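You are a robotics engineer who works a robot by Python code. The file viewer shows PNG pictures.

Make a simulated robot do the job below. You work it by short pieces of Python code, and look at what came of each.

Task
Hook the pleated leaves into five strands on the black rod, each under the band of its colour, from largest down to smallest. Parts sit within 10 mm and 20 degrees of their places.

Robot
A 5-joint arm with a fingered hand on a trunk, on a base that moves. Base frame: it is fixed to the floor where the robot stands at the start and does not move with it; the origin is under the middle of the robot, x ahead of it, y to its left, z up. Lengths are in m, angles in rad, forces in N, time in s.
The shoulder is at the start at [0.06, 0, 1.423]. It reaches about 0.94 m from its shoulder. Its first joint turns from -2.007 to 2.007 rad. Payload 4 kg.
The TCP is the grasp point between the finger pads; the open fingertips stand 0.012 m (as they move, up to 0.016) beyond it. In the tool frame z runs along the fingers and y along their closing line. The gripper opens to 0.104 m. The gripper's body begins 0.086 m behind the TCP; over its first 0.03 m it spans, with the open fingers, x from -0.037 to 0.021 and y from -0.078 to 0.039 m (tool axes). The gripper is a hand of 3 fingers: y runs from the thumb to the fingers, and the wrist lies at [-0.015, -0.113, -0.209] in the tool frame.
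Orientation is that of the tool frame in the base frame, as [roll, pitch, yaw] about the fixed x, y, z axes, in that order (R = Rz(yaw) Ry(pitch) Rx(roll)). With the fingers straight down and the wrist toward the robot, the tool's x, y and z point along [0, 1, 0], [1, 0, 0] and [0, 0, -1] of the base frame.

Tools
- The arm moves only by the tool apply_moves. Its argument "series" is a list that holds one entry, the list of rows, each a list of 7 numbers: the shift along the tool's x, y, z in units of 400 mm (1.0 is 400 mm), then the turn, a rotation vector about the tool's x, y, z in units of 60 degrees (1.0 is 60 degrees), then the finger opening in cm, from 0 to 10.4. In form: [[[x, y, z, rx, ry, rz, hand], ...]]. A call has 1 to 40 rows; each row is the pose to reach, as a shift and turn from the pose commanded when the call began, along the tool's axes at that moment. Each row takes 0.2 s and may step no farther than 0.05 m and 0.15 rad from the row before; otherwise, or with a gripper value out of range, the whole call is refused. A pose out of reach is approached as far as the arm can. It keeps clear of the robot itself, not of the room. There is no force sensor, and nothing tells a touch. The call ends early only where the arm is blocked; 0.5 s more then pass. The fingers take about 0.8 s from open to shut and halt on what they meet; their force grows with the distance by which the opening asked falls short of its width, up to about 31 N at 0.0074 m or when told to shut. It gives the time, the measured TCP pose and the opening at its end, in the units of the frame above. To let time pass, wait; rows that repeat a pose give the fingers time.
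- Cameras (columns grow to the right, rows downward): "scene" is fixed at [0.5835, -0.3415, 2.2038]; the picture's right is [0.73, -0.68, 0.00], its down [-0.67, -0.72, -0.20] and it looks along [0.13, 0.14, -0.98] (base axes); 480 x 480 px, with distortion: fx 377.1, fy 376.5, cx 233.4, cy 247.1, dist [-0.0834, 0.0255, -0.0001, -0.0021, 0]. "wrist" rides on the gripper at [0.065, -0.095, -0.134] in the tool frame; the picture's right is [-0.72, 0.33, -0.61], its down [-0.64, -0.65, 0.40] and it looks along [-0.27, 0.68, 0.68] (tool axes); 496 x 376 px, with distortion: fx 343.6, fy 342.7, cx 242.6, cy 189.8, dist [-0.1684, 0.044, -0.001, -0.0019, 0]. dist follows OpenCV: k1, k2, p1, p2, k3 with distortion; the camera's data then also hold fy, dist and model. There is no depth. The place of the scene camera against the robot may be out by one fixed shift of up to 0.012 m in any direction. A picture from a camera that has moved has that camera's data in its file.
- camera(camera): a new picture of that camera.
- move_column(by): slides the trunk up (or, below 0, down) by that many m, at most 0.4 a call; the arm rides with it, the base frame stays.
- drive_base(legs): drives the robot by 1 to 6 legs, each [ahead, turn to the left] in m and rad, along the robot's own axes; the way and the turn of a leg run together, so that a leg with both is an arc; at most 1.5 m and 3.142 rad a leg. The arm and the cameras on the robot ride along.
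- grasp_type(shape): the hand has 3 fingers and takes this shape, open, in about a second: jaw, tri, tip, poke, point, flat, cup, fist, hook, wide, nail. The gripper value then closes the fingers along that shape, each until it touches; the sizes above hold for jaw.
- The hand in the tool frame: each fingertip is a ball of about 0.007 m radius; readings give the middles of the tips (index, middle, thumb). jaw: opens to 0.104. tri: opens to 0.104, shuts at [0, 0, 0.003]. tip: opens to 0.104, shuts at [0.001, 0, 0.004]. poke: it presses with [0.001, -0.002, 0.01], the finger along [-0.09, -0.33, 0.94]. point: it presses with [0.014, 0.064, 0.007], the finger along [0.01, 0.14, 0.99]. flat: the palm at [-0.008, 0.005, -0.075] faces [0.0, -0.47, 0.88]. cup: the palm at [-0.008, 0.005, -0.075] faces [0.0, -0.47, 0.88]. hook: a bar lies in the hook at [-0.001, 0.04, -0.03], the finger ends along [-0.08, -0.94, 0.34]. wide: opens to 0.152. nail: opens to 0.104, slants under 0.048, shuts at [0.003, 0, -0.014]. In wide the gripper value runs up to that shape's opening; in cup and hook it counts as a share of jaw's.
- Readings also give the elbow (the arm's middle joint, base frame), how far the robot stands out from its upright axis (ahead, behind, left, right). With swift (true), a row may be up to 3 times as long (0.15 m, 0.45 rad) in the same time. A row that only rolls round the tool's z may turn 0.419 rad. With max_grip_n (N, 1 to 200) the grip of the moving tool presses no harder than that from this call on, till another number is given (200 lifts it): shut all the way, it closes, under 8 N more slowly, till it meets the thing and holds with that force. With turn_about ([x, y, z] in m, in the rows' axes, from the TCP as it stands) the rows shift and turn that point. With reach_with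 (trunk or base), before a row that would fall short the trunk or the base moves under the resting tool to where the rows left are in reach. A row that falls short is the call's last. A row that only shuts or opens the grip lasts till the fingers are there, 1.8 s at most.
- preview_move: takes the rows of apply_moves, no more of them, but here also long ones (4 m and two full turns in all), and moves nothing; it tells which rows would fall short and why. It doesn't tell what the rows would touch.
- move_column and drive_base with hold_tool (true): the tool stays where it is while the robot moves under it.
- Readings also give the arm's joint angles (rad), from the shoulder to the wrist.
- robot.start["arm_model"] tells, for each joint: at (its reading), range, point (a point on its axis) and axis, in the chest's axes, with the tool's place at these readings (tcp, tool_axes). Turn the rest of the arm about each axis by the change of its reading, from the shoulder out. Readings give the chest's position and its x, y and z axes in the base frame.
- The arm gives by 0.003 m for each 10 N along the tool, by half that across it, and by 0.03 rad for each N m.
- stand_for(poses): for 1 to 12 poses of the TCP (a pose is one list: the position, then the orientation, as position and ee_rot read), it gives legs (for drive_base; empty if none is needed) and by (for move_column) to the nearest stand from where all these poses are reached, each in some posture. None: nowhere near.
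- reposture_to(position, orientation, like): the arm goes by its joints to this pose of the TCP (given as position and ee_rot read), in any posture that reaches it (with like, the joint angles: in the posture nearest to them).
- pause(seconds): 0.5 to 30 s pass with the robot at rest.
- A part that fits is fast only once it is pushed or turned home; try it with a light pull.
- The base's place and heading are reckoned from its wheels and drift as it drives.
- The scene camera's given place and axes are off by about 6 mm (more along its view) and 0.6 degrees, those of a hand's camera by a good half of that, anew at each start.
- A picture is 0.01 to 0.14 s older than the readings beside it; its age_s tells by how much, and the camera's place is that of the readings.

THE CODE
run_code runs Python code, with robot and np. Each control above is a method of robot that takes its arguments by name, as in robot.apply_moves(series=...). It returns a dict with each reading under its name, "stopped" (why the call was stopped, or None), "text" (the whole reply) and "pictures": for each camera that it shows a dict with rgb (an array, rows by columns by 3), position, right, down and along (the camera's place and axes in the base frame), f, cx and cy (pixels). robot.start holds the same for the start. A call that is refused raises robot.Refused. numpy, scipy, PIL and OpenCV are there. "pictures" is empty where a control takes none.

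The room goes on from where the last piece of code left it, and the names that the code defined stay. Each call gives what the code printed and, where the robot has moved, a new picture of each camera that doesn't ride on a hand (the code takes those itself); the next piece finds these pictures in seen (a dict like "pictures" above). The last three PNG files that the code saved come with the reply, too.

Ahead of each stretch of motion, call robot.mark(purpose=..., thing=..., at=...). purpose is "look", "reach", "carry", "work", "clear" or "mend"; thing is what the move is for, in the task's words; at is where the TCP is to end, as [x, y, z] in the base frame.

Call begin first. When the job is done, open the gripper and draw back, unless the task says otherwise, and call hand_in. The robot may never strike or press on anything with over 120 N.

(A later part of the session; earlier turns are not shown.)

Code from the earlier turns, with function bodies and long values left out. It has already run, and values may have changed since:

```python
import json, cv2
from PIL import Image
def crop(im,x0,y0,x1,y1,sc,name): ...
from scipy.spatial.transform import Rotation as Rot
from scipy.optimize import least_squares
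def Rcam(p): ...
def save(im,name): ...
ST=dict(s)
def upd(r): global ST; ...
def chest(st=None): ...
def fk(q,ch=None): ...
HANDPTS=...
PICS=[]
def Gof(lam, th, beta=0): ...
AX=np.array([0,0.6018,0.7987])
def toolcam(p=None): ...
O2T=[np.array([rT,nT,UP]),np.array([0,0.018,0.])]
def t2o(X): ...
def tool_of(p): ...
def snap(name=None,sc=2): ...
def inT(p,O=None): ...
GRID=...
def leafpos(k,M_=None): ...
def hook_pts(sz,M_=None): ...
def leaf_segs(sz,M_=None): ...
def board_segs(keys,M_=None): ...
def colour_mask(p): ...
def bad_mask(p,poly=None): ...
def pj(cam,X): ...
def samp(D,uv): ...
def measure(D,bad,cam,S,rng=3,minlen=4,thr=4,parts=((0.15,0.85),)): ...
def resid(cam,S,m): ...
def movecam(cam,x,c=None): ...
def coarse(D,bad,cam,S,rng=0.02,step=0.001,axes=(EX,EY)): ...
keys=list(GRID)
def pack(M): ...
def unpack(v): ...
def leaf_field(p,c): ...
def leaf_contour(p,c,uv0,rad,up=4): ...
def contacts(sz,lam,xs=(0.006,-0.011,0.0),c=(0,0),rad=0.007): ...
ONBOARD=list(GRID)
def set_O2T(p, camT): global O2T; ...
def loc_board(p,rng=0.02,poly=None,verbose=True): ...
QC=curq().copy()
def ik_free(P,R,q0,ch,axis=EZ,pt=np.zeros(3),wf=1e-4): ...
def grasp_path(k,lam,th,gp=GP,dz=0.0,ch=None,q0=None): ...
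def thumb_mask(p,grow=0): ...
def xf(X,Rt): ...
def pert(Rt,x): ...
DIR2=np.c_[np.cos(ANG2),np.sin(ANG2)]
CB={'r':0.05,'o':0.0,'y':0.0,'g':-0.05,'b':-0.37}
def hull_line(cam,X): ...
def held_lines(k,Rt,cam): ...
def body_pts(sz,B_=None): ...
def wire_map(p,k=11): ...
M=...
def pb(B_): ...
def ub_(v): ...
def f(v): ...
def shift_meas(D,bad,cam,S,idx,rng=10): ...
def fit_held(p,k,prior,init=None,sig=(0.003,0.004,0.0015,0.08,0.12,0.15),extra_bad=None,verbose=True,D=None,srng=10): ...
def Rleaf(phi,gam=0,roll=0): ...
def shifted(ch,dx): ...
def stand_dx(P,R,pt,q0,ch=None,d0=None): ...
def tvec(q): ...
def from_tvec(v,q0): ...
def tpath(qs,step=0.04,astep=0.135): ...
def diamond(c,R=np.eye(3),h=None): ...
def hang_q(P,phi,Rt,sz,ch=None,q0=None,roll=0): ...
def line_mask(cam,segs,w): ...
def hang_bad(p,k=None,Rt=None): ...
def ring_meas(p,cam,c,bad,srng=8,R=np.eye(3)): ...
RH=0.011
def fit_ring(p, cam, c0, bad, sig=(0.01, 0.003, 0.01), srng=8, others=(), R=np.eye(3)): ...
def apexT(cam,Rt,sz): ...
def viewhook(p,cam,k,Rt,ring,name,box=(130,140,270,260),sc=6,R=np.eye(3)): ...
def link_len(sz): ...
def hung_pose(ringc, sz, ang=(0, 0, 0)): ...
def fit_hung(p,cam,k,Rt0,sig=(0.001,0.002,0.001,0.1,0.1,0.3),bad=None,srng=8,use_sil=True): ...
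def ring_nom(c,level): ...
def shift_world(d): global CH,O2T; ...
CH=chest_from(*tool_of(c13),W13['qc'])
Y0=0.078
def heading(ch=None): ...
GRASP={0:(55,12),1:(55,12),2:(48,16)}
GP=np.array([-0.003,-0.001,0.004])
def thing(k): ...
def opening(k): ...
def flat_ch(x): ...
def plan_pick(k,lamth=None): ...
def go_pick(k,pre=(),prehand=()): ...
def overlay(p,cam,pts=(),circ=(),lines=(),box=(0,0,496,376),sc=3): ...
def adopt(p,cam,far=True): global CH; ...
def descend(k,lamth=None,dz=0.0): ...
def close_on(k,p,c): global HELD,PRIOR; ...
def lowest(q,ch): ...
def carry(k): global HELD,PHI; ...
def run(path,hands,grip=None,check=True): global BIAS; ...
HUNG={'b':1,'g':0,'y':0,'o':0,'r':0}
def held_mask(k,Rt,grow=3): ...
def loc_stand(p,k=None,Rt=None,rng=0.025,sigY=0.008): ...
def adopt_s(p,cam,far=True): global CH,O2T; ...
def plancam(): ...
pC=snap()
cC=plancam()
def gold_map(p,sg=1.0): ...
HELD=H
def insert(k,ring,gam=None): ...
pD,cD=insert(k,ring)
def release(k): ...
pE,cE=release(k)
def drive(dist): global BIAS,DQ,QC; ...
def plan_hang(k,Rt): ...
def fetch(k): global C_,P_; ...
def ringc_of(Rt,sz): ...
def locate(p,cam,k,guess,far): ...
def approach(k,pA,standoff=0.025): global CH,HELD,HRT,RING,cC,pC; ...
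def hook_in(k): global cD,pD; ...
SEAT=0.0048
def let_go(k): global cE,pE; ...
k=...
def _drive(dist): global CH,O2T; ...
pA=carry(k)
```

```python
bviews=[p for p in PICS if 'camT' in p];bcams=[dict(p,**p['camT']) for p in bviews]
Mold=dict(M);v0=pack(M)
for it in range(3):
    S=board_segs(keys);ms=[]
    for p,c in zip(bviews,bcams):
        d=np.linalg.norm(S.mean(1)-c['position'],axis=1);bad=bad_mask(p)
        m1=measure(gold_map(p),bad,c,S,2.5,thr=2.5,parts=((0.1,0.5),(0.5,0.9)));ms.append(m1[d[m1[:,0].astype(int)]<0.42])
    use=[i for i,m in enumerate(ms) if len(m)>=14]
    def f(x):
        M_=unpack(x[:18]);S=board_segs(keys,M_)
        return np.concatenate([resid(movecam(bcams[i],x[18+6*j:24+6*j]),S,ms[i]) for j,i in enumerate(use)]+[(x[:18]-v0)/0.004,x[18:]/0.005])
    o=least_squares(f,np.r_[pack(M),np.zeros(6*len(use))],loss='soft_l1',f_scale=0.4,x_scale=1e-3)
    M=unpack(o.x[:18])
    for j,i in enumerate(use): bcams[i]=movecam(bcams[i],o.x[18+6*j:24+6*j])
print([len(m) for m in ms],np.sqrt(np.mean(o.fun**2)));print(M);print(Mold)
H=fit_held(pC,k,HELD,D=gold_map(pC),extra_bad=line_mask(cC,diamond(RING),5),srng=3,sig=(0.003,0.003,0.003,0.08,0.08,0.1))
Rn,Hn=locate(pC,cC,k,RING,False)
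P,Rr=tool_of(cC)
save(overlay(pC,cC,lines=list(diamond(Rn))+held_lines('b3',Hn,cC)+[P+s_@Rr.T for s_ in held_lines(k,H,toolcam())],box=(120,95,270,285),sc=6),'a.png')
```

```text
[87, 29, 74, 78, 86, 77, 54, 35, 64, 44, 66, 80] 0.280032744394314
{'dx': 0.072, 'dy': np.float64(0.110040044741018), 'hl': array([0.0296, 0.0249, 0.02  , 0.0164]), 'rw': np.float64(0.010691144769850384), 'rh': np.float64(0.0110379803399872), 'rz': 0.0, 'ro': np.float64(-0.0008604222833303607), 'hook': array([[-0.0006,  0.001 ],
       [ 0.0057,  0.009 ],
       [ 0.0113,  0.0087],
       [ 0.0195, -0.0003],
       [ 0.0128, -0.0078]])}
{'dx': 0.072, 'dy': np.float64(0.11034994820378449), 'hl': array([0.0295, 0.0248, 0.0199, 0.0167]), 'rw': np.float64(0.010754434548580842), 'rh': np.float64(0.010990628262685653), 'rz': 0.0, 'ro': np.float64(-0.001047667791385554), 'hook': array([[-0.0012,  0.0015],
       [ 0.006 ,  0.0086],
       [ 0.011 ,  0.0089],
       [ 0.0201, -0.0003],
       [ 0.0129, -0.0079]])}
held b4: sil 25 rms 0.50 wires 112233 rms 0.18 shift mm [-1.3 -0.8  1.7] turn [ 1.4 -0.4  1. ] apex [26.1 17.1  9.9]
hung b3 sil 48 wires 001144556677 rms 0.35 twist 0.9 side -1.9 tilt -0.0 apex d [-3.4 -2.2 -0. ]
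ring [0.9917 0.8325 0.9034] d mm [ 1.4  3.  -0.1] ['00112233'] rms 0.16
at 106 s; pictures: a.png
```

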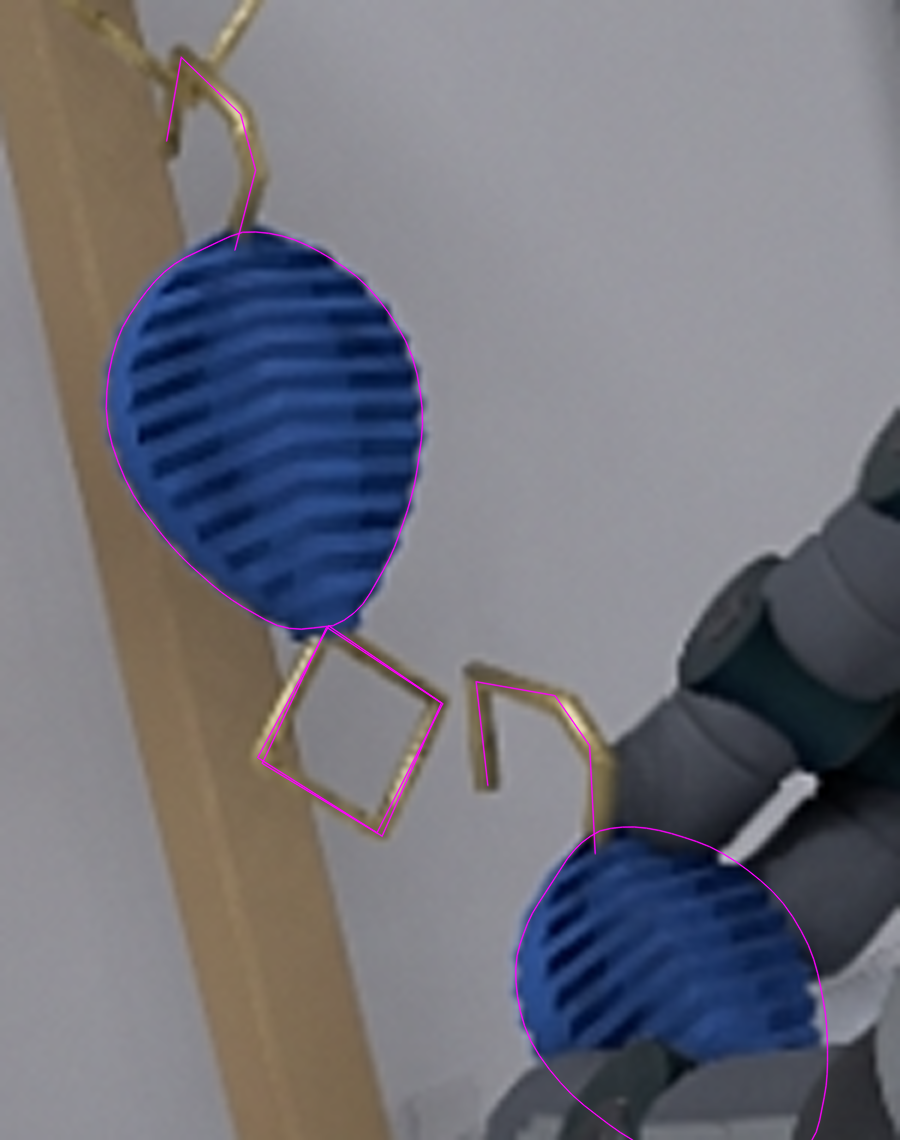

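```python
def measure(D,bad,cam,S,rng=3,minlen=4,thr=4,parts=((0.15,0.85),)):
    out=[];offs=np.arange(-rng,rng+.01,0.25);ok=(~bad).astype(np.float32)
    for i,(a,b) in enumerate(S):
        ua,ub=pj(cam,a),pj(cam,b);Ln=np.linalg.norm(ub-ua)
        if Ln<minlen: continue
        nrm=np.array([-(ub-ua)[1],(ub-ua)[0]])/Ln;mg=min(0.36,4.5/Ln)
        for t0,t1 in parts:
            t0,t1=max(t0,mg),min(t1,1-mg)
            ts=np.linspace(t0,t1,9);uv=pj(cam,a+ts[:,None]*(b-a));g=samp(ok,uv)>0.99
            if g.sum()<4: continue
            pr=samp(D,uv[g][None]+offs[:,None,None]*nrm).mean(1);j=pr.argmax()
            if j==0 or j==len(offs)-1 or pr[j]<thr: continue
            wgt=np.clip(pr-0.7*pr[j],0,None)*(abs(offs-offs[j])<1.9);o=(wgt*offs).sum()/wgt.sum()
            tm=ts[g].mean();out.append((i,tm,*(pj(cam,a+tm*(b-a))+o*nrm),*nrm,min(1,np.sqrt(Ln*g.mean()*0.8/len(parts)/7))))
    return np.array(out).reshape(-1,7)
M=dict(M,hl=np.array([0.0297,0.0250,0.0201,0.0164]),rw=0.011,rh=0.011,hook=np.array([[0,0.002],[0.006,0.0093],[0.0113,0.0093],[0.0207,0],[0.0128,-0.008]]));v0=pack(M)
for it in range(3):
    S=board_segs(keys);ms=[]
    for p,c in zip(bviews,bcams):
        d=np.linalg.norm(S.mean(1)-c['position'],axis=1);bad=bad_mask(p)
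        m1=measure(gold_map(p,0.7),bad,c,S,2.5,thr=2.5,parts=((0.1,0.5),(0.5,0.9)));dd=d[m1[:,0].astype(int)];m1[:,6]*=np.clip(0.24/dd,0,1)**2;ms.append(m1[dd<0.42])
    use=[i for i,m in enumerate(ms) if len(m)>=14]
    def f(x):
        M_=unpack(x[:18]);S=board_segs(keys,M_)
        return np.concatenate([resid(movecam(bcams[i],x[18+6*j:24+6*j]),S,ms[i]) for j,i in enumerate(use)]+[(x[:18]-v0)/0.0008,x[18:]/0.005])
    o=least_squares(f,np.r_[pack(M),np.zeros(6*len(use))],loss='soft_l1',f_scale=0.4,x_scale=1e-3)
    M=unpack(o.x[:18])
    for j,i in enumerate(use): bcams[i]=movecam(bcams[i],o.x[18+6*j:24+6*j])
print(np.sqrt(np.mean(o.fun**2)));print(M)
H=fit_held(pC,k,HELD,D=gold_map(pC),extra_bad=line_mask(cC,diamond(RING),5),srng=3,sig=(0.003,0.003,0.003,0.08,0.08,0.1))
Rn,Hn=locate(pC,cC,k,RING,False)
P,Rr=tool_of(cC)
save(overlay(pC,cC,lines=list(diamond(Rn))+held_lines('b3',Hn,cC)+[P+s_@Rr.T for s_ in held_lines(k,H,toolcam())],box=(120,95,270,285),sc=6),'a.png')
```

```text
0.22383710525016373
{'dx': 0.072, 'dy': np.float64(0.10985337124042945), 'hl': array([0.0295, 0.0249, 0.0201, 0.0164]), 'rw': np.float64(0.010949018215377564), 'rh': np.float64(0.010969961583953202), 'rz': 0.0, 'ro': np.float64(-0.00098826086504836), 'hook': array([[ 0.0001,  0.0019],
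       [ 0.0061,  0.0091],
       [ 0.0111,  0.0091],
       [ 0.0204, -0.0002],
       [ 0.0128, -0.008 ]])}
held b4: sil 26 rms 0.51 wires 112233 rms 0.17 shift mm [-1.2 -0.7  1.7] turn [ 0.1 -0.6  0.1] apex [26.2 18.  10.8]
hung b3 sil 48 wires 001144556677 rms 0.33 twist 1.2 side -1.9 tilt 0.1 apex d [-3.5 -2.4 -0. ]
ring [0.9913 0.8318 0.9035] d mm [ 1.2  2.6 -0.1] ['00112233'] rms 0.16
at 106 s; pictures: a.png
```

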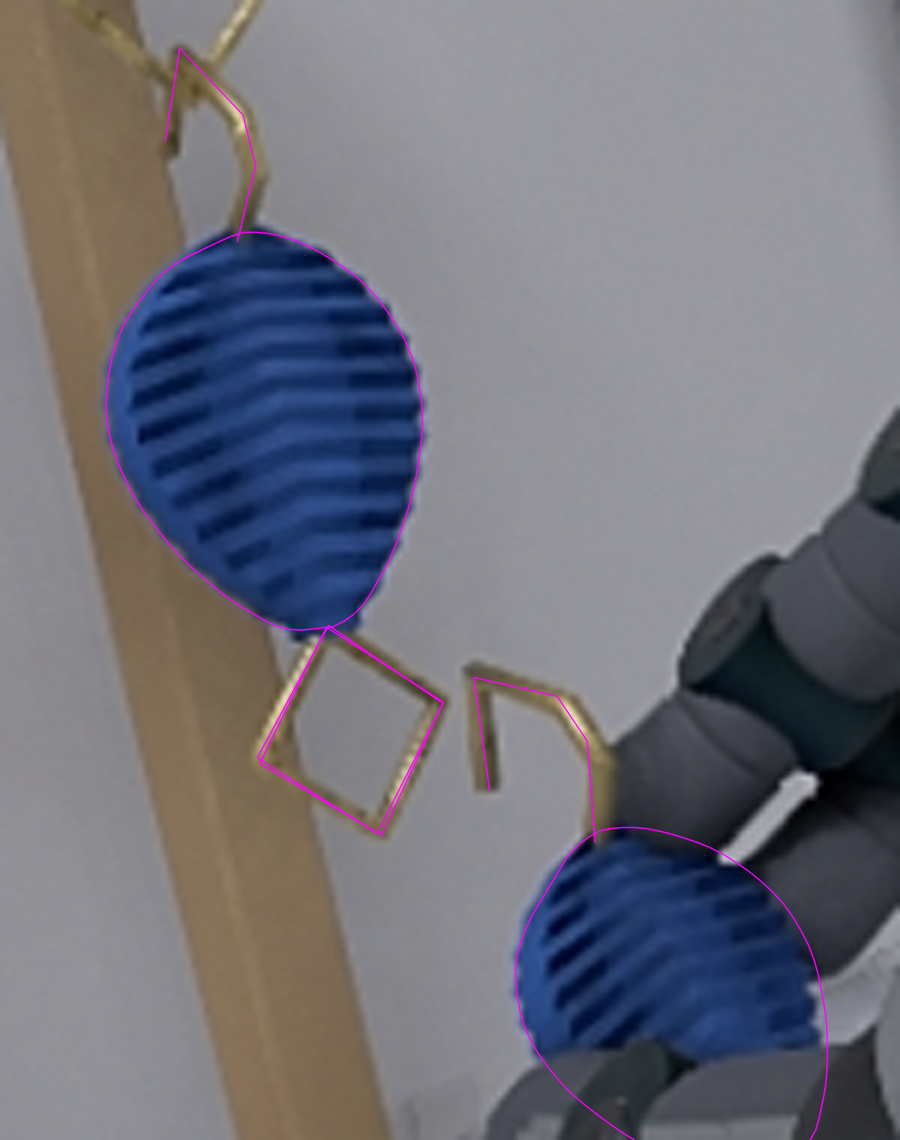

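```python
def fit_held(p,k,prior,init=None,sig=(0.003,0.004,0.0015,0.08,0.12,0.15),extra_bad=None,verbose=True,D=None,srng=10,ws=0.35):
    sz=int(k[1]);cam=toolcam();bp=body_pts(sz);S0_=leaf_segs(sz);Rt=init or prior;sig=np.array(sig)
    uv=pj(cam,xf(bp,Rt));C=leaf_contour(p,k[0],uv.mean(0),np.ptp(uv,axis=0).max()*0.5+22)
    tm=thumb_mask(p,2);E=C[(C@DIR2.T).argmax(0)];h=(C@DIR2.T).max(0)+CB[k[0]]
    ok0=~tm[E[:,1].round().astype(int),E[:,0].round().astype(int)]
    cm=np.zeros((376,496),np.uint8);cv2.fillPoly(cm,[C.round().astype(np.int32)],1)
    bad=(cv2.dilate(cm|colour_mask(p).astype(np.uint8),np.ones((5,5),np.uint8))>0)|thumb_mask(p,0)
    if extra_bad is not None: bad|=extra_bad
    D=gold_map(p) if D is None else D;m=np.zeros((0,7))
    for it,rng in enumerate((0,0,-1,4,3.5,3)):
        uv=pj(cam,xf(bp,Rt));Em=uv[(uv@DIR2.T).argmax(0)].clip(0,[495,375]).round().astype(int);ok=ok0&~tm[Em[:,1],Em[:,0]]
        if rng<0: m=shift_meas(1.5*D,bad,cam,xf(S0_,Rt),[0,1,2,3],srng)
        elif rng: m=measure(D,bad,cam,xf(S0_,Rt),rng,thr=2.5,parts=((0.1,0.5),(0.5,0.9)))
        def f(x):
            r_=pert(Rt,x)
            return np.r_[ws*((pj(cam,xf(bp,r_))@DIR2[ok].T).max(0)-h[ok]),resid(cam,xf(S0_,r_),m),0.5*np.r_[r_[1]-prior[1],Rot.from_matrix(r_[0]@prior[0].T).as_rotvec()]/sig]
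        o=least_squares(f,np.zeros(6),loss='soft_l1',f_scale=0.6,x_scale=[1e-3]*3+[1e-2]*3);Rt=pert(Rt,o.x)
    n=ok.sum();ap=xf(hook_pts(sz)[3],Rt)
    if verbose: print('held %s: sil %d rms %.2f wires %s rms %.2f'%(k,n,np.sqrt(np.mean(o.fun[:n]**2))/ws,''.join(str(int(i)) for i in m[:,0]),np.sqrt(np.mean(o.fun[n:-6]**2))),'shift mm',(prior[0].T@(Rt[1]-prior[1])*1000).round(1),'turn',np.degrees(Rot.from_matrix(prior[0].T@Rt[0]).as_rotvec()).round(1),'apex',(ap*1000).round(1))
    return Rt
for sg in ((0.003,0.003,0.0015,0.08,0.12,0.15),(0.005,0.005,0.005,0.3,0.3,0.3)):
    H=fit_held(pC,k,PRIOR,init=HELD,extra_bad=line_mask(cC,diamond(RING),5),srng=3,sig=sg)
    print('tips',((np.array(ST['fingertips'])-H[1])@H[0]*1000).round(1).tolist(),'apex-ring',((apexT(cC,H,4)-Rn)*1000).round(1))
    if sg[0]<0.004: H1=H
save(np.hstack([overlay(pC,toolcam(),lines=held_lines(k,h_,toolcam()),box=(185,195,275,290),sc=7) for h_ in (H1,H)]),'a.png')
```

```text
held b4: sil 26 rms 0.82 wires 00112233 rms 0.51 shift mm [-0.1 -0.2  0.7] turn [-3.9  0.1  0.9] apex [26.  19.5 12.2]
tips [[8.8, 16.4, 2.4], [17.6, 3.2, -2.8], [-17.2, -7.0, 0.1]] apex-ring [ -0.1 -26.1   5.5]
held b4: sil 26 rms 0.70 wires 00112233 rms 0.54 shift mm [-2.2 -0.8  3.8] turn [-7.1  1.3 -1. ] apex [26.  18.4 11.1]
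tips [[10.3, 17.6, 0.6], [19.6, 4.9, -5.2], [-14.9, -6.5, -3.6]] apex-ring [ -0.9 -27.4   5.2]
at 106 s; pictures: a.png
```

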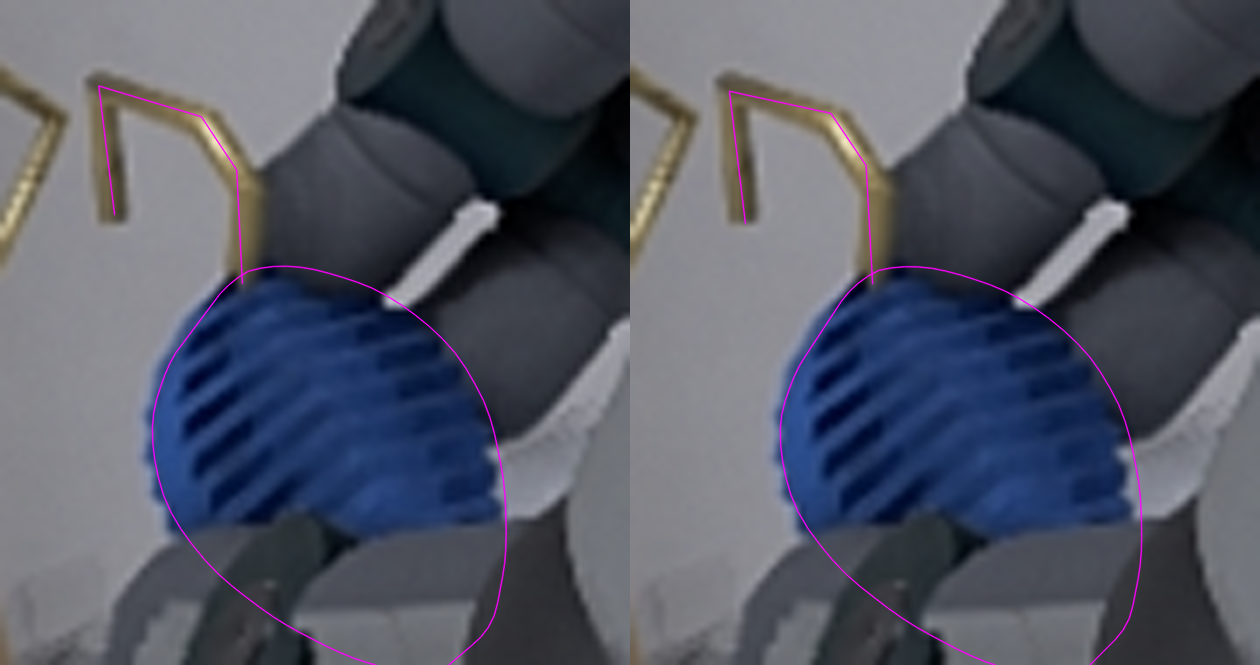

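```python
HELD=(Rot.from_matrix([H1[0],H[0]]).mean().as_matrix(),(H1[1]+H[1])/2);RING=Rn-[0.0004,0.001,0]
hook_in(k)
```

```text
t 107.8 dq [ 0.      0.0003 -0.0004 -0.0029  0.0034] gap 0.0178 trunk [-0.627, 0.363]
ring [0.9902 0.8308 0.9031] d mm [-0.7  0.1 -0.5] ['0012233'] rms 0.15
at 108 s; pictures: scene, a.png
```

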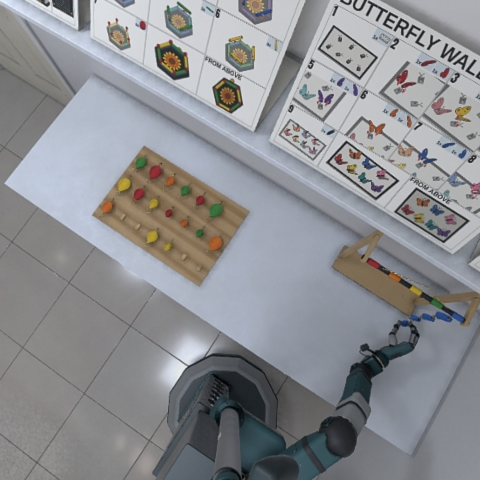

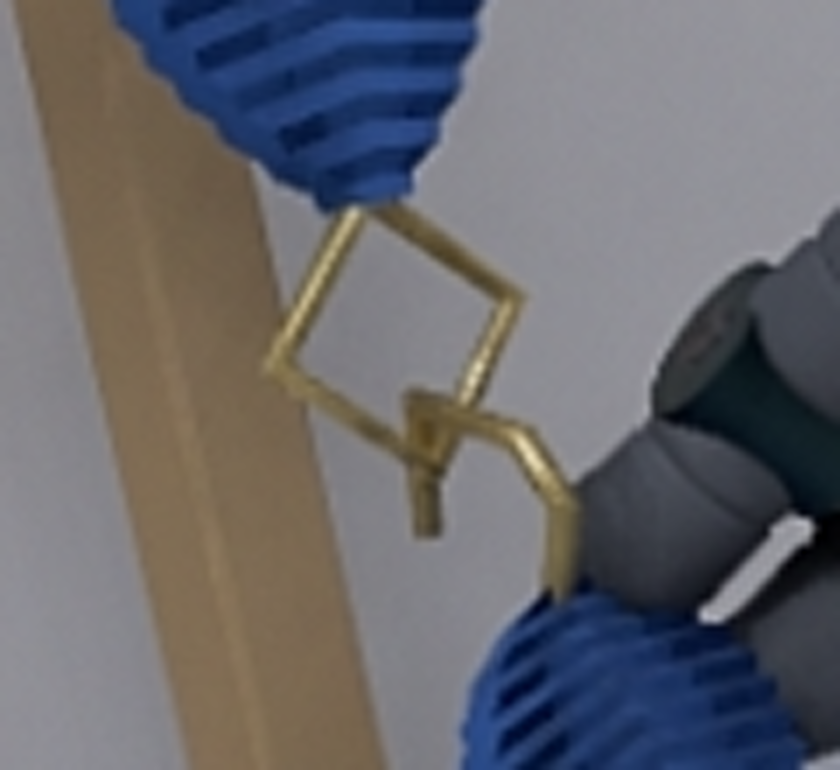

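```python
c_=cv2.resize(pD['rgb'][198:234,186:222],None,fx=22,fy=22,interpolation=cv2.INTER_LANCZOS4)
p_=snap();c2=cv2.resize(p_['rgb'][198:234,186:222],None,fx=22,fy=22,interpolation=cv2.INTER_LANCZOS4)
save(np.hstack([c_,c2]),'a.png')
```

```text
at 108 s; pictures: a.png
```

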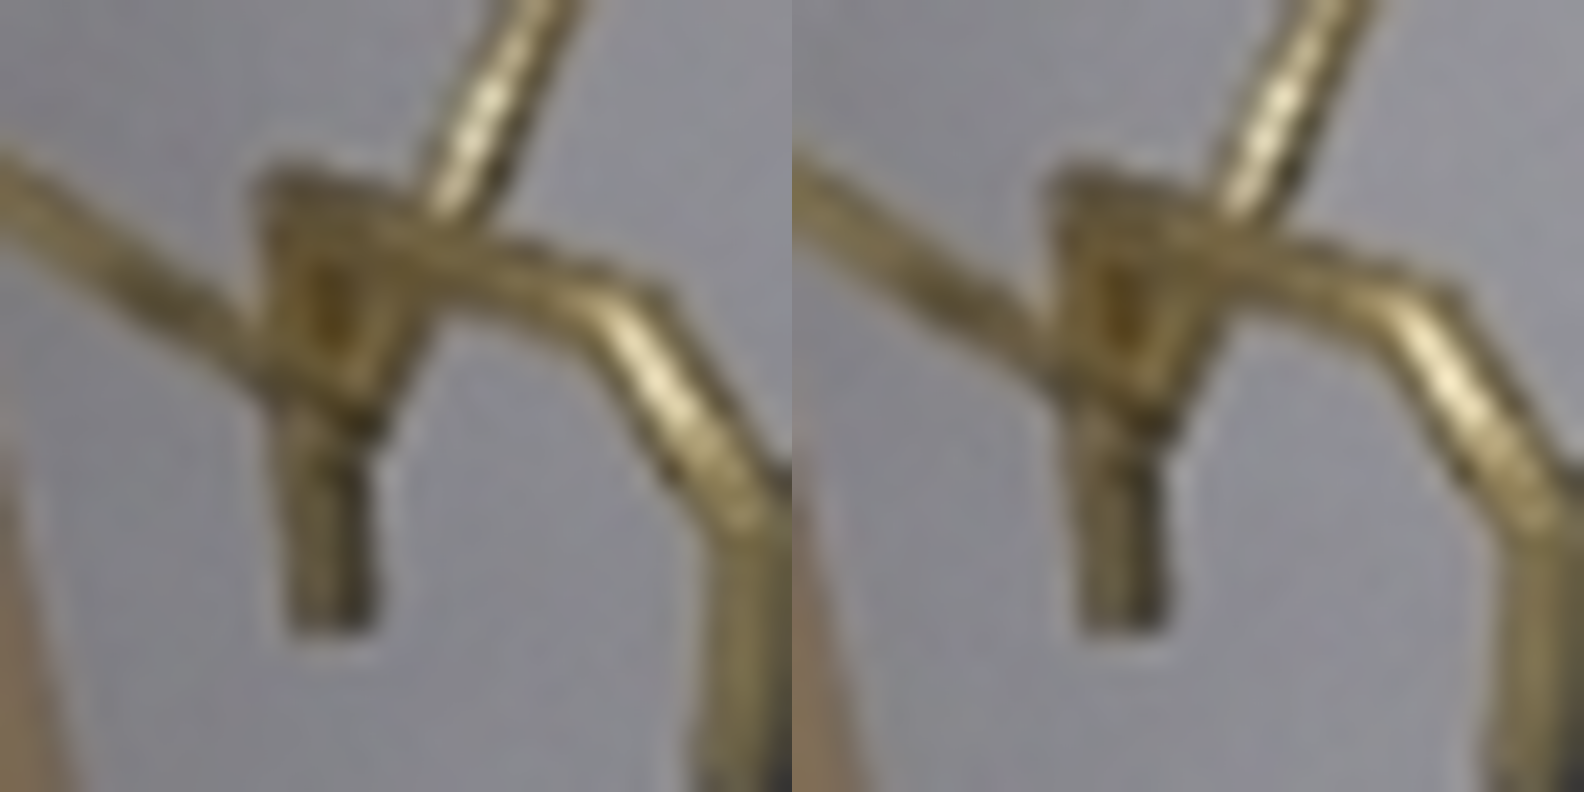

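```python
print(let_go(k))
```

```text
t 110.4 dq [ 0.0005  0.0005 -0.0005 -0.0001  0.0025] gap 0.0452 trunk [-0.627, 0.363]
hung b4 sil 48 wires 0011 rms 0.20 twist -2.0 side -2.3 tilt -3.0 apex d [-7.3  3.4  1.9]
hangs True 8.3
True
at 110 s; pictures: scene, e.png
```

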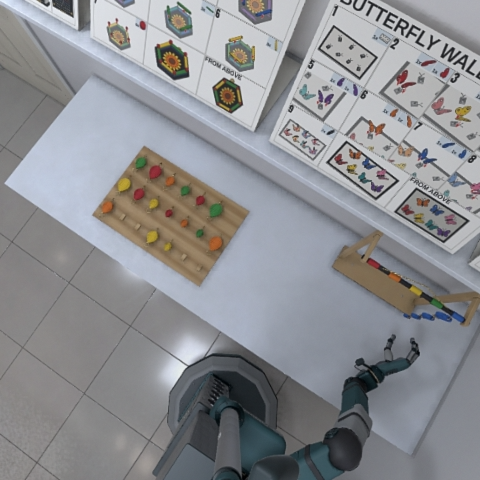

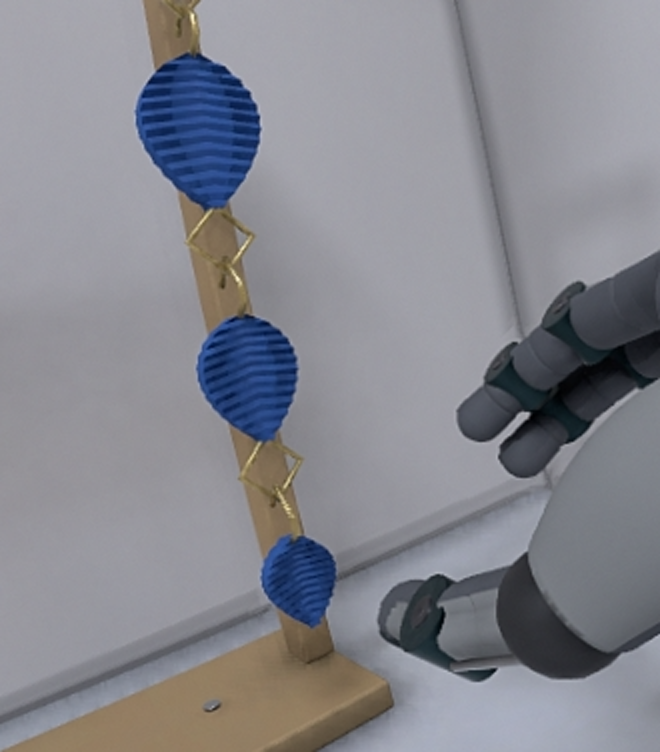

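```python
def insert(k,ring,gam=None):
    sz=int(k[1]);ph=np.radians(PHI)
    drop=0.0079*np.cos(ph)+0.0078*np.sin(ph);ft=0.0078*np.cos(ph)-0.0079*np.sin(ph)
    v0=drop/2+0.0006;ex=0.004*np.sin(ph)
    ins=[(-0.016,v0),(-0.010,v0),(-ft+0.001,v0-0.0003),(0.001+ex,0.002+0.004*np.sin(ph)),(0.0025+ex,-0.002),(0.001+ex,-0.0058)]
    path=[hang_q(ring+[0,f_,v_],PHI,HELD,sz)[0] for f_,v_ in ins]
    run(path,1.5)
    return snap(),plancam()
def hook_in(k):
    global pD,cD
    pD,cD=insert(k,RING)
    r_=fit_ring(pD,cD,RING,hang_bad(pD,k,HELD),sig=(0.003,0.0007,0.003),srng=5)
    u,v=pj(toolcam(),xf(hook_pts(int(k[1]))[3],HELD)).round().astype(int)
    a=cv2.resize(pD['rgb'][v-60:v+60,u-55:u+65],None,fx=4,fy=4,interpolation=cv2.INTER_CUBIC)
    b=cv2.resize(pD['rgb'][v-12:v+28,u-16:u+24],None,fx=12,fy=12,interpolation=cv2.INTER_LANCZOS4)
    save(np.hstack([a,b]),'a.png')
for kk in ('g1','g2','g3','g4','y1','r1','o1'):
    x,qp,qg=plan_pick(kk);P,R,pts=fk(qp,flat_ch(x));print(kk,round(x,3),qg.round(2),'max Y at pre-grasp %.3f'%(P+HANDPTS@R.T)[:,1].max(),'z %.3f'%(P+HANDPTS@R.T)[:,2].min())
```

```text
g1 -0.223 [-1.08  1.4   0.65  0.39  0.44] max Y at pre-grasp 0.791 z 0.880
g2 -0.583 [-1.08  1.4   0.65  0.39  0.44] max Y at pre-grasp 0.791 z 0.880
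g3 -0.367 [-1.08  1.4   0.65  0.39  0.44] max Y at pre-grasp 0.791 z 0.880
g4 -0.346 [-0.88  1.28  0.89  0.3   0.34] max Y at pre-grasp 0.688 z 0.882
y1 -0.706 [-0.88  1.28  0.89  0.3   0.34] max Y at pre-grasp 0.688 z 0.882
r1 -0.511 [-1.08  1.4   0.65  0.39  0.44] max Y at pre-grasp 0.791 z 0.880
o1 -0.274 [-0.88  1.28  0.89  0.3   0.34] max Y at pre-grasp 0.688 z 0.882
at 110 s; pictures: none, as the robot has not moved
```

```python
SPECIAL={'y1':(50,15)}
def lamth_of(k): return SPECIAL.get(k,GRASP[GRID[k][1]])
def plan_pick(k,lamth=None):
    lam,th=lamth or lamth_of(k);G=Gof(lam,th);ch=flat_ch(0.0)
    d,Wr=stand_dx(leafpos(k),G,GP,None,ch);ch=flat_ch(d)
    qg,e,dl=ik_free(leafpos(k),G,[-0.9,1.1,1.2,0,0.3],ch,pt=GP);assert e<3e-4,(e,Wr)
    a=G@AX;ah=a*[1,1,0]/np.linalg.norm(a[:2])
    qp,e,_=ik_free(leafpos(k)-0.115*a-(0.04 if GRID[k][1]==2 else 0)*ah,G,qg,ch,pt=GP)
    return d,qp,qg
_descend=descend
def descend(k): return _descend(k,lamth_of(k))
def go_pick(k):
    x,qp,qg=plan_pick(k)
    robot.mark(purpose='reach',thing=thing(k),at=t2o(leafpos(k)).tolist())
    start=QC
    P,R,_=fk(start,CH);Pe=fk(qp,CH)[0]
    vv=0.6*tvec(start)+0.4*tvec(qp);Pv=CH[0]+CH[1]@vv[:3];Pv[1]=min(Pv[1],0.725);Pv[2]=max(Pv[2],0.895);vv[:3]=CH[1].T@(Pv-CH[0]);qv=from_tvec(vv,start)
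    path=tpath([start,qv,qp]);Hs=np.array([fk(q,CH)[0]+HANDPTS@fk(q,CH)[1].T for q in path])
    assert Hs[...,2].min()>0.815 and Hs[...,1].max()<0.795,(Hs[...,2].min(),Hs[...,1].max())
    run(path,opening(k))
    drive(x-CH[0][0])
    p=snap();c=loc_board(p,rng=0.028);adopt(p,c);print('chest',CH[0],'heading %.2f'%np.degrees(heading()))
    return p
k='g1';print(fetch(k))
```

```text
t 112.5 dq [-0.0001 -0.003   0.0051 -0.0002  0.0043] gap 0.07 trunk [-0.627, 0.363]
t 117.3 drive -0.901 turn 0.000 chest [-0.2209  0.0847  1.1137] heading -0.97
loc: q 8.3 n 34 rms 0.36 d [-0.0051 -0.0098  0.0001] [ 0.1  -0.17  0.8 ]
chest [-0.2157  0.07    1.1118] heading -0.05
lam 47.2 elbow 0.59
t 119.4 dq [-0.0006 -0.0045  0.0122 -0.0083 -0.002 ] gap 0.07 trunk [-0.626, 0.364]
loc: q 2.2 n 10 rms 0.56 d [ 0.0024  0.0008 -0.0005] [ 0.07 -0.15 -0.1 ]
grasp error mm [-0.5  0.6 -0.3]
t 120.5 dq [-0.0006 -0.0045  0.0132 -0.0093 -0.002 ] gap 0.0409 trunk [-0.626, 0.364]
held g1: sil 24 rms 0.51 wires 001122335667 rms 0.46 shift mm [-0.2 -3.   0.9] turn [-0.7 -0.6  5.2] apex [32.4 27.4 13.7]
tips in leaf frame [[14.9, 26.3, 1.3], [25.8, 13.8, -3.7], [-23.8, -12.3, 2.2]]
True
at 120 s; pictures: scene, a.png
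```

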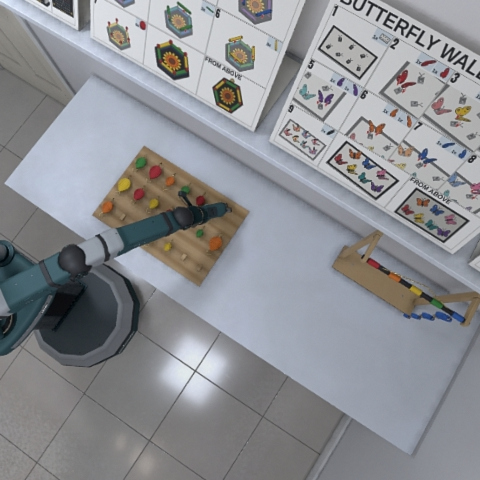

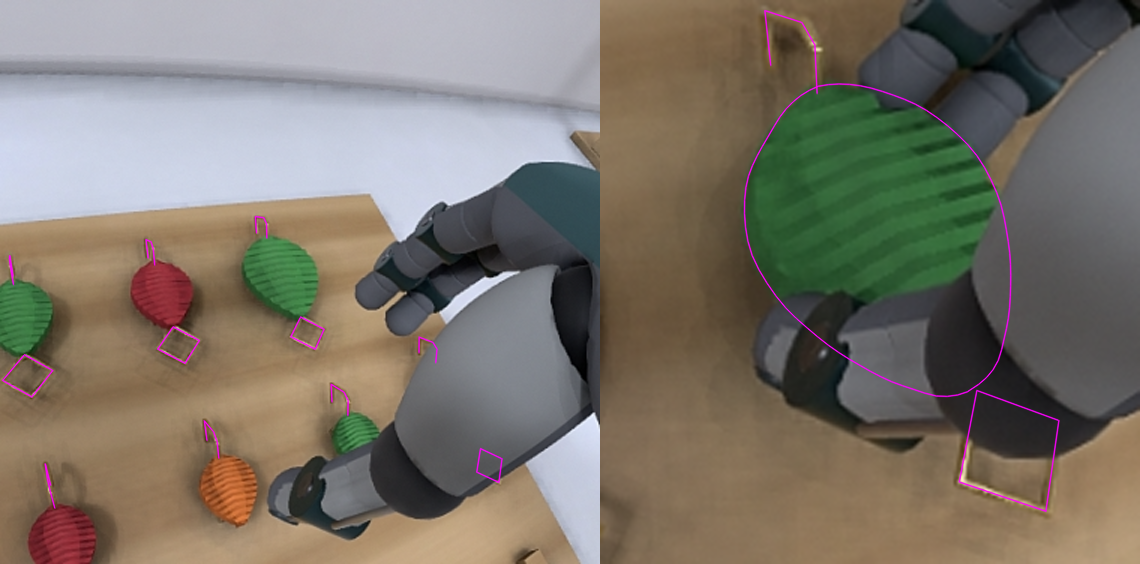

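```python
def loc_board(p,rng=0.02,poly=None,verbose=True,cam0=None):
    D=gold_map(p);bad=bad_mask(p,poly);g=inT(p);cam=cam0 or g
    ds=sorted(ONBOARD,key=lambda k:np.linalg.norm(leafpos(k)-cam['position']))
    inv=lambda k:(lambda uv:(uv>5).all() and uv[0]<490 and uv[1]<371 and not thumb_mask(p)[int(uv[1]),int(uv[0])])(pj(cam,leafpos(k)))
    vis=[k for k in ds if inv(k)]
    near=[k for i,k in enumerate(vis) if i<2 or np.linalg.norm(leafpos(k)-cam['position'])<0.38]
    sh,qv=coarse(D*1.5,bad,cam,board_segs(near),rng)
    cam=movecam(cam,np.r_[-sh,0,0,0]);tm=thumb_mask(p,2);tm[:3]=1;tm[-3:]=1;tm[:,:3]=1;tm[:,-3:]=1
    fm=np.zeros((376,496),np.uint8)
    for t in p['st']['fingertips'][:2]:
        cv2.line(fm,tuple(pj(toolcam(),np.array(t)).round().astype(int).tolist()),(345,140),1,44)
    tm|=fm>0;sil=[]
    for k in near[:6]:
        X=body_pts(int(k[1]))+leafpos(k);uv=pj(cam,X);C=leaf_contour(p,k[0],uv.mean(0),np.ptp(uv,axis=0).max()*0.5+8)
        if C is None: continue
        E=C[(C@DIR2.T).argmax(0)].clip(0,[495,375]).round().astype(int);Em=uv[(uv@DIR2.T).argmax(0)].clip(0,[495,375]).round().astype(int)
        ok=~tm[E[:,1],E[:,0]]&~tm[Em[:,1],Em[:,0]]
        if ok.sum()>8: sil.append((X,DIR2[ok],((C@DIR2.T).max(0)+CB[k[0]])[ok]))
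    for ks,r_ in [(near,3),(near,3),(ds,2.5),(ds,2)]:
        S=board_segs(ks);m=measure(D,bad,cam,S,r_,thr=2.5,parts=((0.1,0.5),(0.5,0.9)))
        def f(x):
            c=movecam(cam,x);rv=Rot.from_matrix(Rcam(c)@Rcam(g).T).as_rotvec()
            return np.concatenate([resid(c,S,m)]+[0.25*((pj(c,X)@d_.T).max(0)-h_) for X,d_,h_ in sil]+[x[:2]/0.05,[0.3*(c['position'][2]-g['position'][2])/0.0012],0.3*rv/[0.003,0.003,0.015]])
        o=least_squares(f,np.zeros(6),loss='soft_l1',f_scale=0.5,x_scale=1e-3);cam=movecam(cam,o.x)
    if verbose: print('loc: q %.1f n %d sil %d rms %.2f'%(qv,len(m),len(sil),np.sqrt(np.mean(o.fun[:-6]**2))),'d',cam['position']-g['position'],np.degrees(Rot.from_matrix(Rcam(cam)@Rcam(g).T).as_rotvec()).round(2))
    p['camT']={k:cam[k] for k in ('position','right','down','along')};return cam
c_=loc_board(P_,rng=0.004);P,R=tool_of(c_);print('check',((P+R@GP-leafpos(k))*1000).round(1))
pA=carry(k);print(approach(k,pA))
```

```text
loc: q 3.2 n 17 sil 2 rms 0.36 d [-0.0009 -0.0006 -0.0016] [ 0.26 -0.49  0.1 ]
check [-0.6  0.7 -0.8]
phi 8 stand 0.603 W 0.575 lowest 1.013 wrist 1.012 q [-1.19  1.03  1.38 -1.3   1.07]
t 124.1 dq [ 0.0001 -0.0004  0.0019 -0.     -0.0015] gap 0.0367 trunk [-0.626, 0.364]
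held g1: sil 23 rms 0.52 wires 001122335667 rms 0.21 shift mm [-0.3 -1.  -0.6] turn [-1.6 -0.6  0.6] apex [31.5 26.2 15.4]
t 128.5 drive 0.819 turn 0.000 chest [0.599  0.0721 1.1143] heading 0.04
ring [0.9202 0.834  1.1644] d mm [0.8 2.  0.4] ['00112233', '00112233'] rms 0.14
far: ring - nominal mm [-3.2  2.   1.4]
twist -0.5 lowest [1.021 1.021]
t 129.5 dq [-0.0011 -0.0004 -0.0024  0.0011 -0.001 ] gap 0.0367 trunk [-0.627, 0.363]
ring [0.9246 0.8309 1.1637] d mm [ 1.2 -1.1 -0.8] ['0012233', '00112233'] rms 0.20
held g1: sil 23 rms 0.52 wires 0011335667 rms 0.18 shift mm [-0.1 -0.1  0.2] turn [0.2 0.2 0.1] apex [31.6 26.  15. ]
apex-ring mm [ -1.4 -24.3   5.7]
True
at 129 s; pictures: scene, a.png
```

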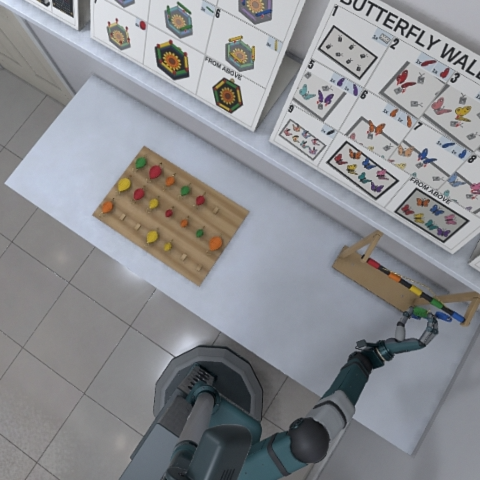

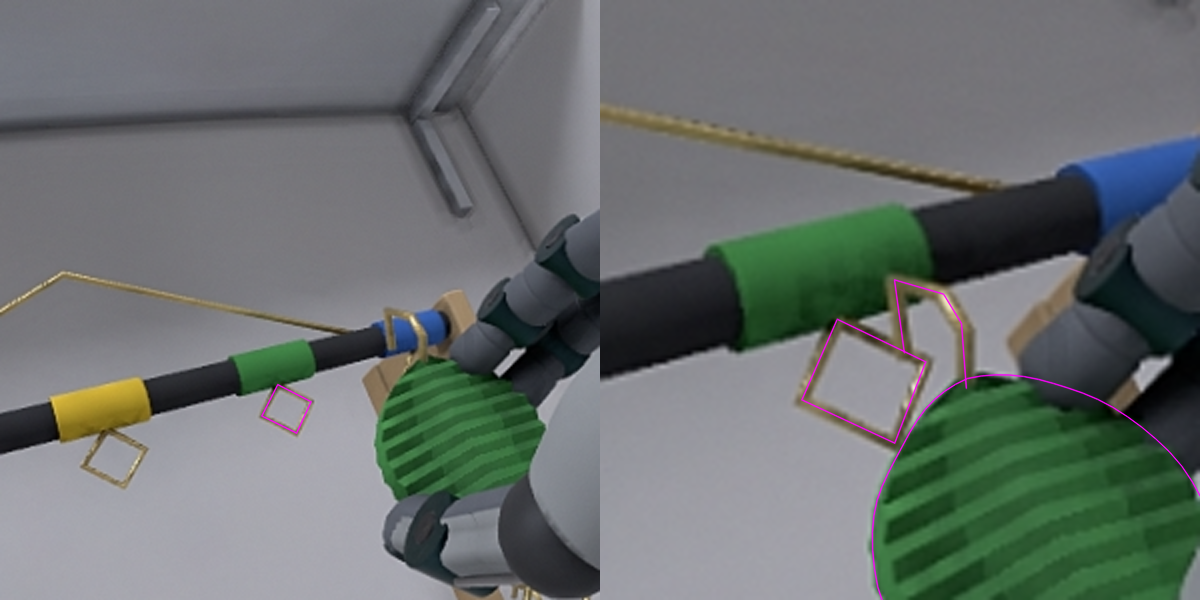

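```python
hook_in(k)
```

```text
t 130.9 dq [-0.0013 -0.0018  0.0009  0.001  -0.0032] gap 0.0367 trunk [-0.627, 0.363]
ring [0.9237 0.8308 1.1632] d mm [-1.  -0.1 -0.5] ['0012233'] rms 0.08
at 131 s; pictures: scene, a.png
```

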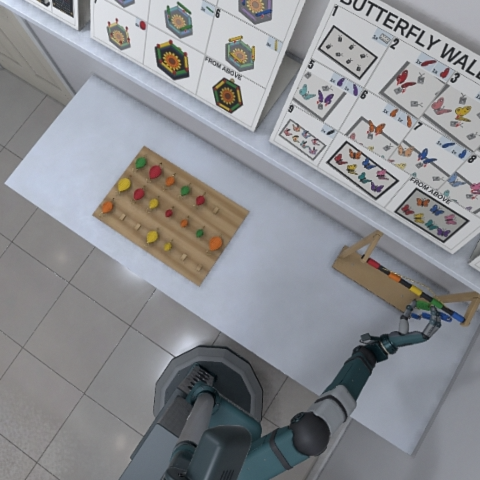

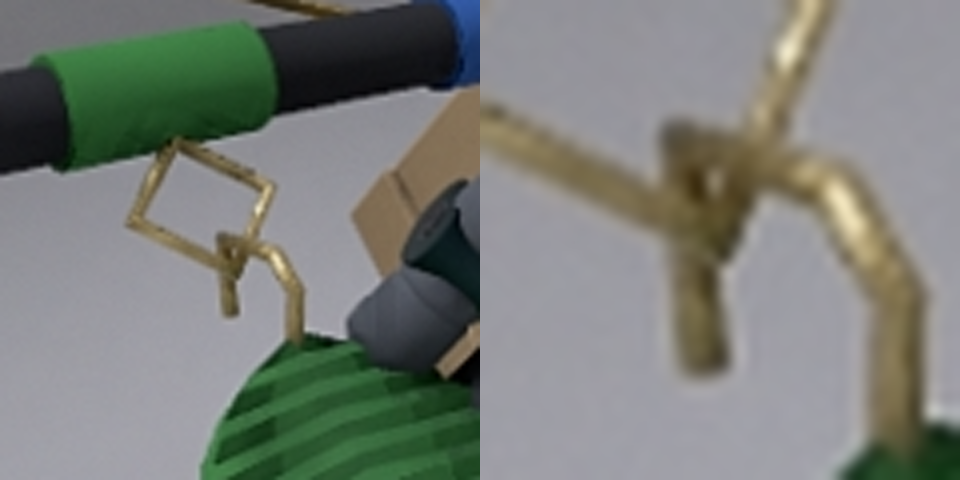

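```python
def release(k):
    sz=int(k[1]);P,R,_=fk(QC,CH);dirn=R[:,2].copy()
    if P[2]<0.9: dirn[2]=min(dirn[2],0);dirn/=np.linalg.norm(dirn)
    back=[ik_free(P-d_*dirn,R,QC,CH)[0] for d_ in (0.01,0.03,0.06)]
    robot.mark(purpose='clear',thing=thing(k),at=t2o(fk(back[-1],CH)[0]).tolist())
    op=opening(k)
    run([QC,QC]+back,[op-1.8,op-0.9,op-0.8,op-0.8,op-0.8])
    HUNG[k[0]]=sz
    return snap(),plancam()
import shutil,os
def load(n): return np.array(Image.open(n).convert('RGB'))
def fit_h(im,h): return cv2.resize(im,(int(im.shape[1]*h/im.shape[0]),h),interpolation=cv2.INTER_AREA)
def cycle(prev,nxt):
    global k,pA
    if prev and not let_go(prev): print('CHECK RELEASE');return False
    k=nxt
    ok=fetch(k);f_=load('a.png');os.remove('a.png')
    top=np.hstack(([fit_h(load('e.png'),420)] if prev else [])+[fit_h(f_,420)])
    if prev: os.remove('e.png')
    save(top,'b.png')
    if not ok: print('CHECK GRIP');return False
    pA=carry(k);return approach(k,pA)
print(cycle('g1','g2'))
```

```text
t 133.2 dq [-0.0004 -0.0034  0.0053  0.0051  0.0009] gap 0.062 trunk [-0.627, 0.363]
hung g1 sil 35 wires 001156677 rms 0.13 twist -1.6 side -1.5 tilt -1.6 apex d [-2.  -1.1  1.1]
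hangs True 2.5
t 136.2 dq [-0.0021 -0.0005 -0.0006  0.003   0.0003] gap 0.0635 trunk [-0.627, 0.363]
t 142.4 drive -1.185 turn -0.005 chest [-0.598   0.0696  1.1137] heading -0.10
loc: q 26.5 n 26 sil 2 rms 0.17 d [ 0.0068  0.0022 -0.0007] [ 0.01 -0.04  0.1 ]
chest [-0.5857  0.0705  1.113 ] heading 0.16
lam 47.9 elbow 0.53
t 144.4 dq [ 0.0006 -0.0059  0.0111 -0.0037 -0.0021] gap 0.0638 trunk [-0.627, 0.363]
loc: q 3.1 n 8 sil 1 rms 0.17 d [ 0.     -0.0017 -0.0001] [0.02 0.02 0.14]
grasp error mm [ 0.1 -0.6  0.7]
t 145.7 dq [ 0.0006 -0.0059  0.0131 -0.0057 -0.0021] gap 0.0326 trunk [-0.627, 0.363]
held g2: sil 25 rms 0.38 wires 011223366 rms 0.34 shift mm [-0.6 -1.9  1. ] turn [-0.  -1.   1.9] apex [29.8 26.9 13.4]
tips in leaf frame [[14.4, 24.1, 2.1], [23.3, 9.6, -2.8], [-20.2, -13.1, 1.6]]
phi 8 stand 0.636 W 0.564 lowest 0.919 wrist 0.919 q [-1.23  1.24  1.31 -1.43  1.03]
t 148.9 dq [ 0.0013 -0.0048  0.0065 -0.0018  0.0018] gap 0.0301 trunk [-0.627, 0.363]
held g2: sil 25 rms 0.30 wires 0011223366 rms 0.19 shift mm [-0.  -0.4  0.1] turn [0.7 2.2 1.2] apex [30.3 25.9 12.8]
t 155.1 drive 1.222 turn 0.000 chest [0.6449 0.0709 1.1127] heading -0.09
hung g1 sil 48 wires 001144556677 rms 0.17 twist -1.0 side -0.9 tilt 0.2 apex d [-1.6 -3.4 -1.6]
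ring [0.9259 0.8303 1.0679] d mm [0.7 2.  0.7] ['00112233'] rms 0.08
far: ring - nominal mm [ 2.5 -1.7  1.2]
twist 2.6 lowest [0.936 0.935]
t 156.3 dq [-0.001  -0.0004  0.0002 -0.0004 -0.0024] gap 0.0312 trunk [-0.627, 0.363]
hung g1 sil 48 wires 00114556677 rms 0.27 twist -0.7 side -0.6 tilt -0.0 apex d [-1.9 -2.  -0.5]
ring [0.9236 0.8326 1.0685] d mm [1.2 2.6 1. ] ['0112233'] rms 0.09
held g2: sil 25 rms 0.30 wires 0011223366 rms 0.15 shift mm [-0.2 -0.2  0.4] turn [-0.2 -0.2  0. ] apex [30.3 25.7 12.6]
apex-ring mm [ -0.4 -25.9   4.3]
True
at 156 s; pictures: scene, b.png, a.png
```

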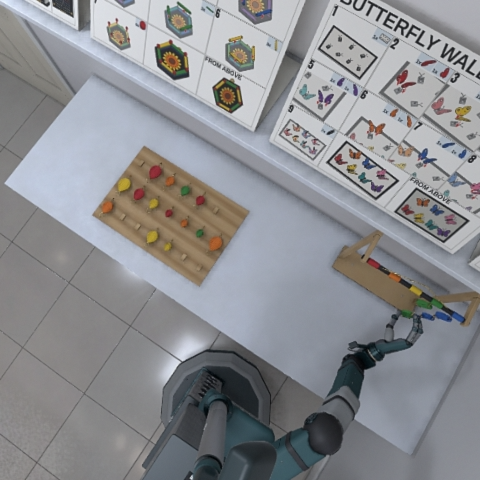

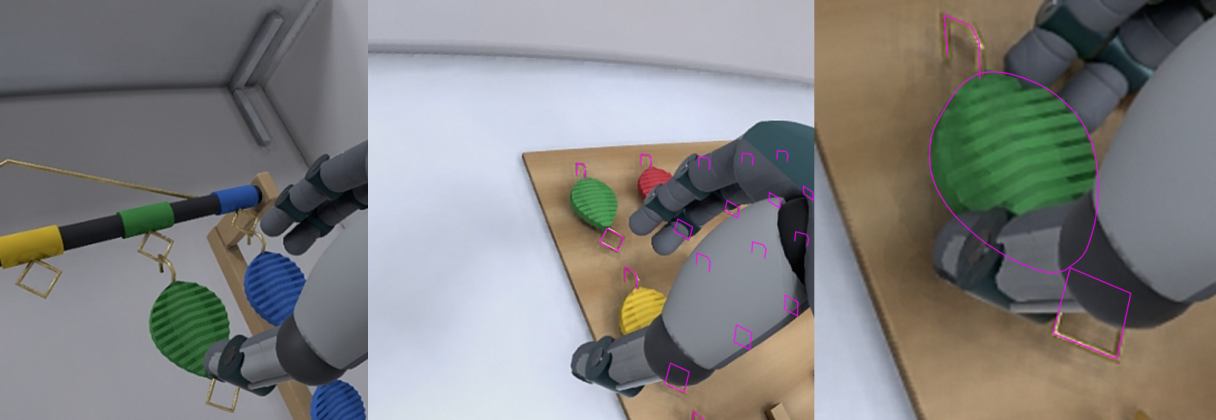

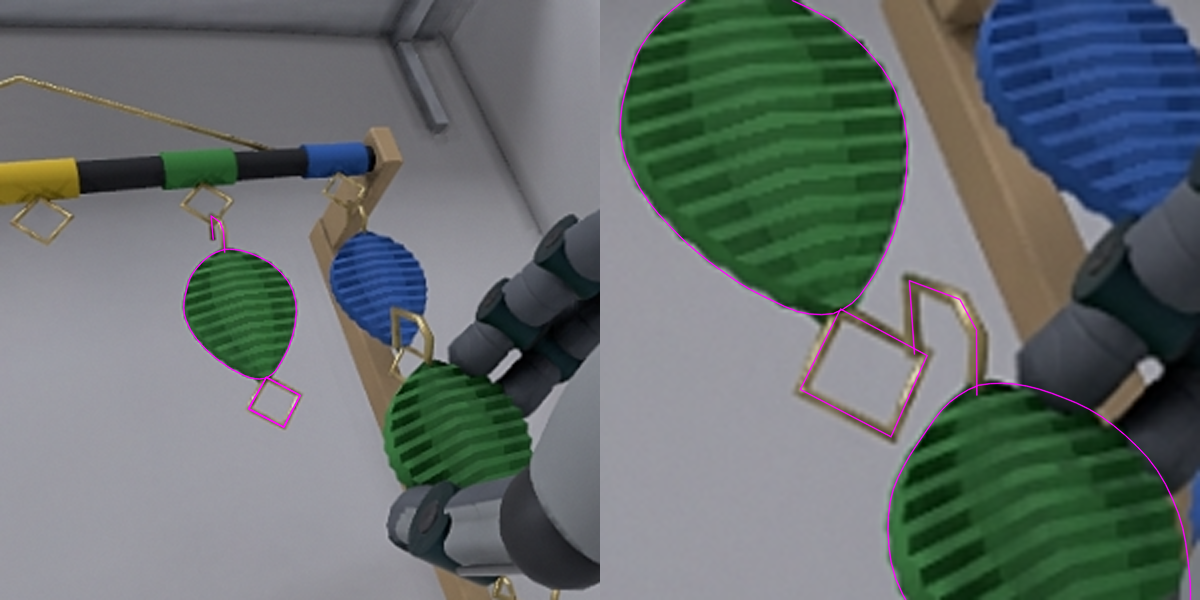

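```python
hook_in(k)
```

```text
t 158.0 dq [-0.0006  0.0009 -0.003  -0.0015  0.0005] gap 0.0312 trunk [-0.627, 0.363]
ring [0.9237 0.8328 1.0682] d mm [ 0.   0.2 -0.2] ['001233'] rms 0.16
at 158 s; pictures: scene, a.png
```

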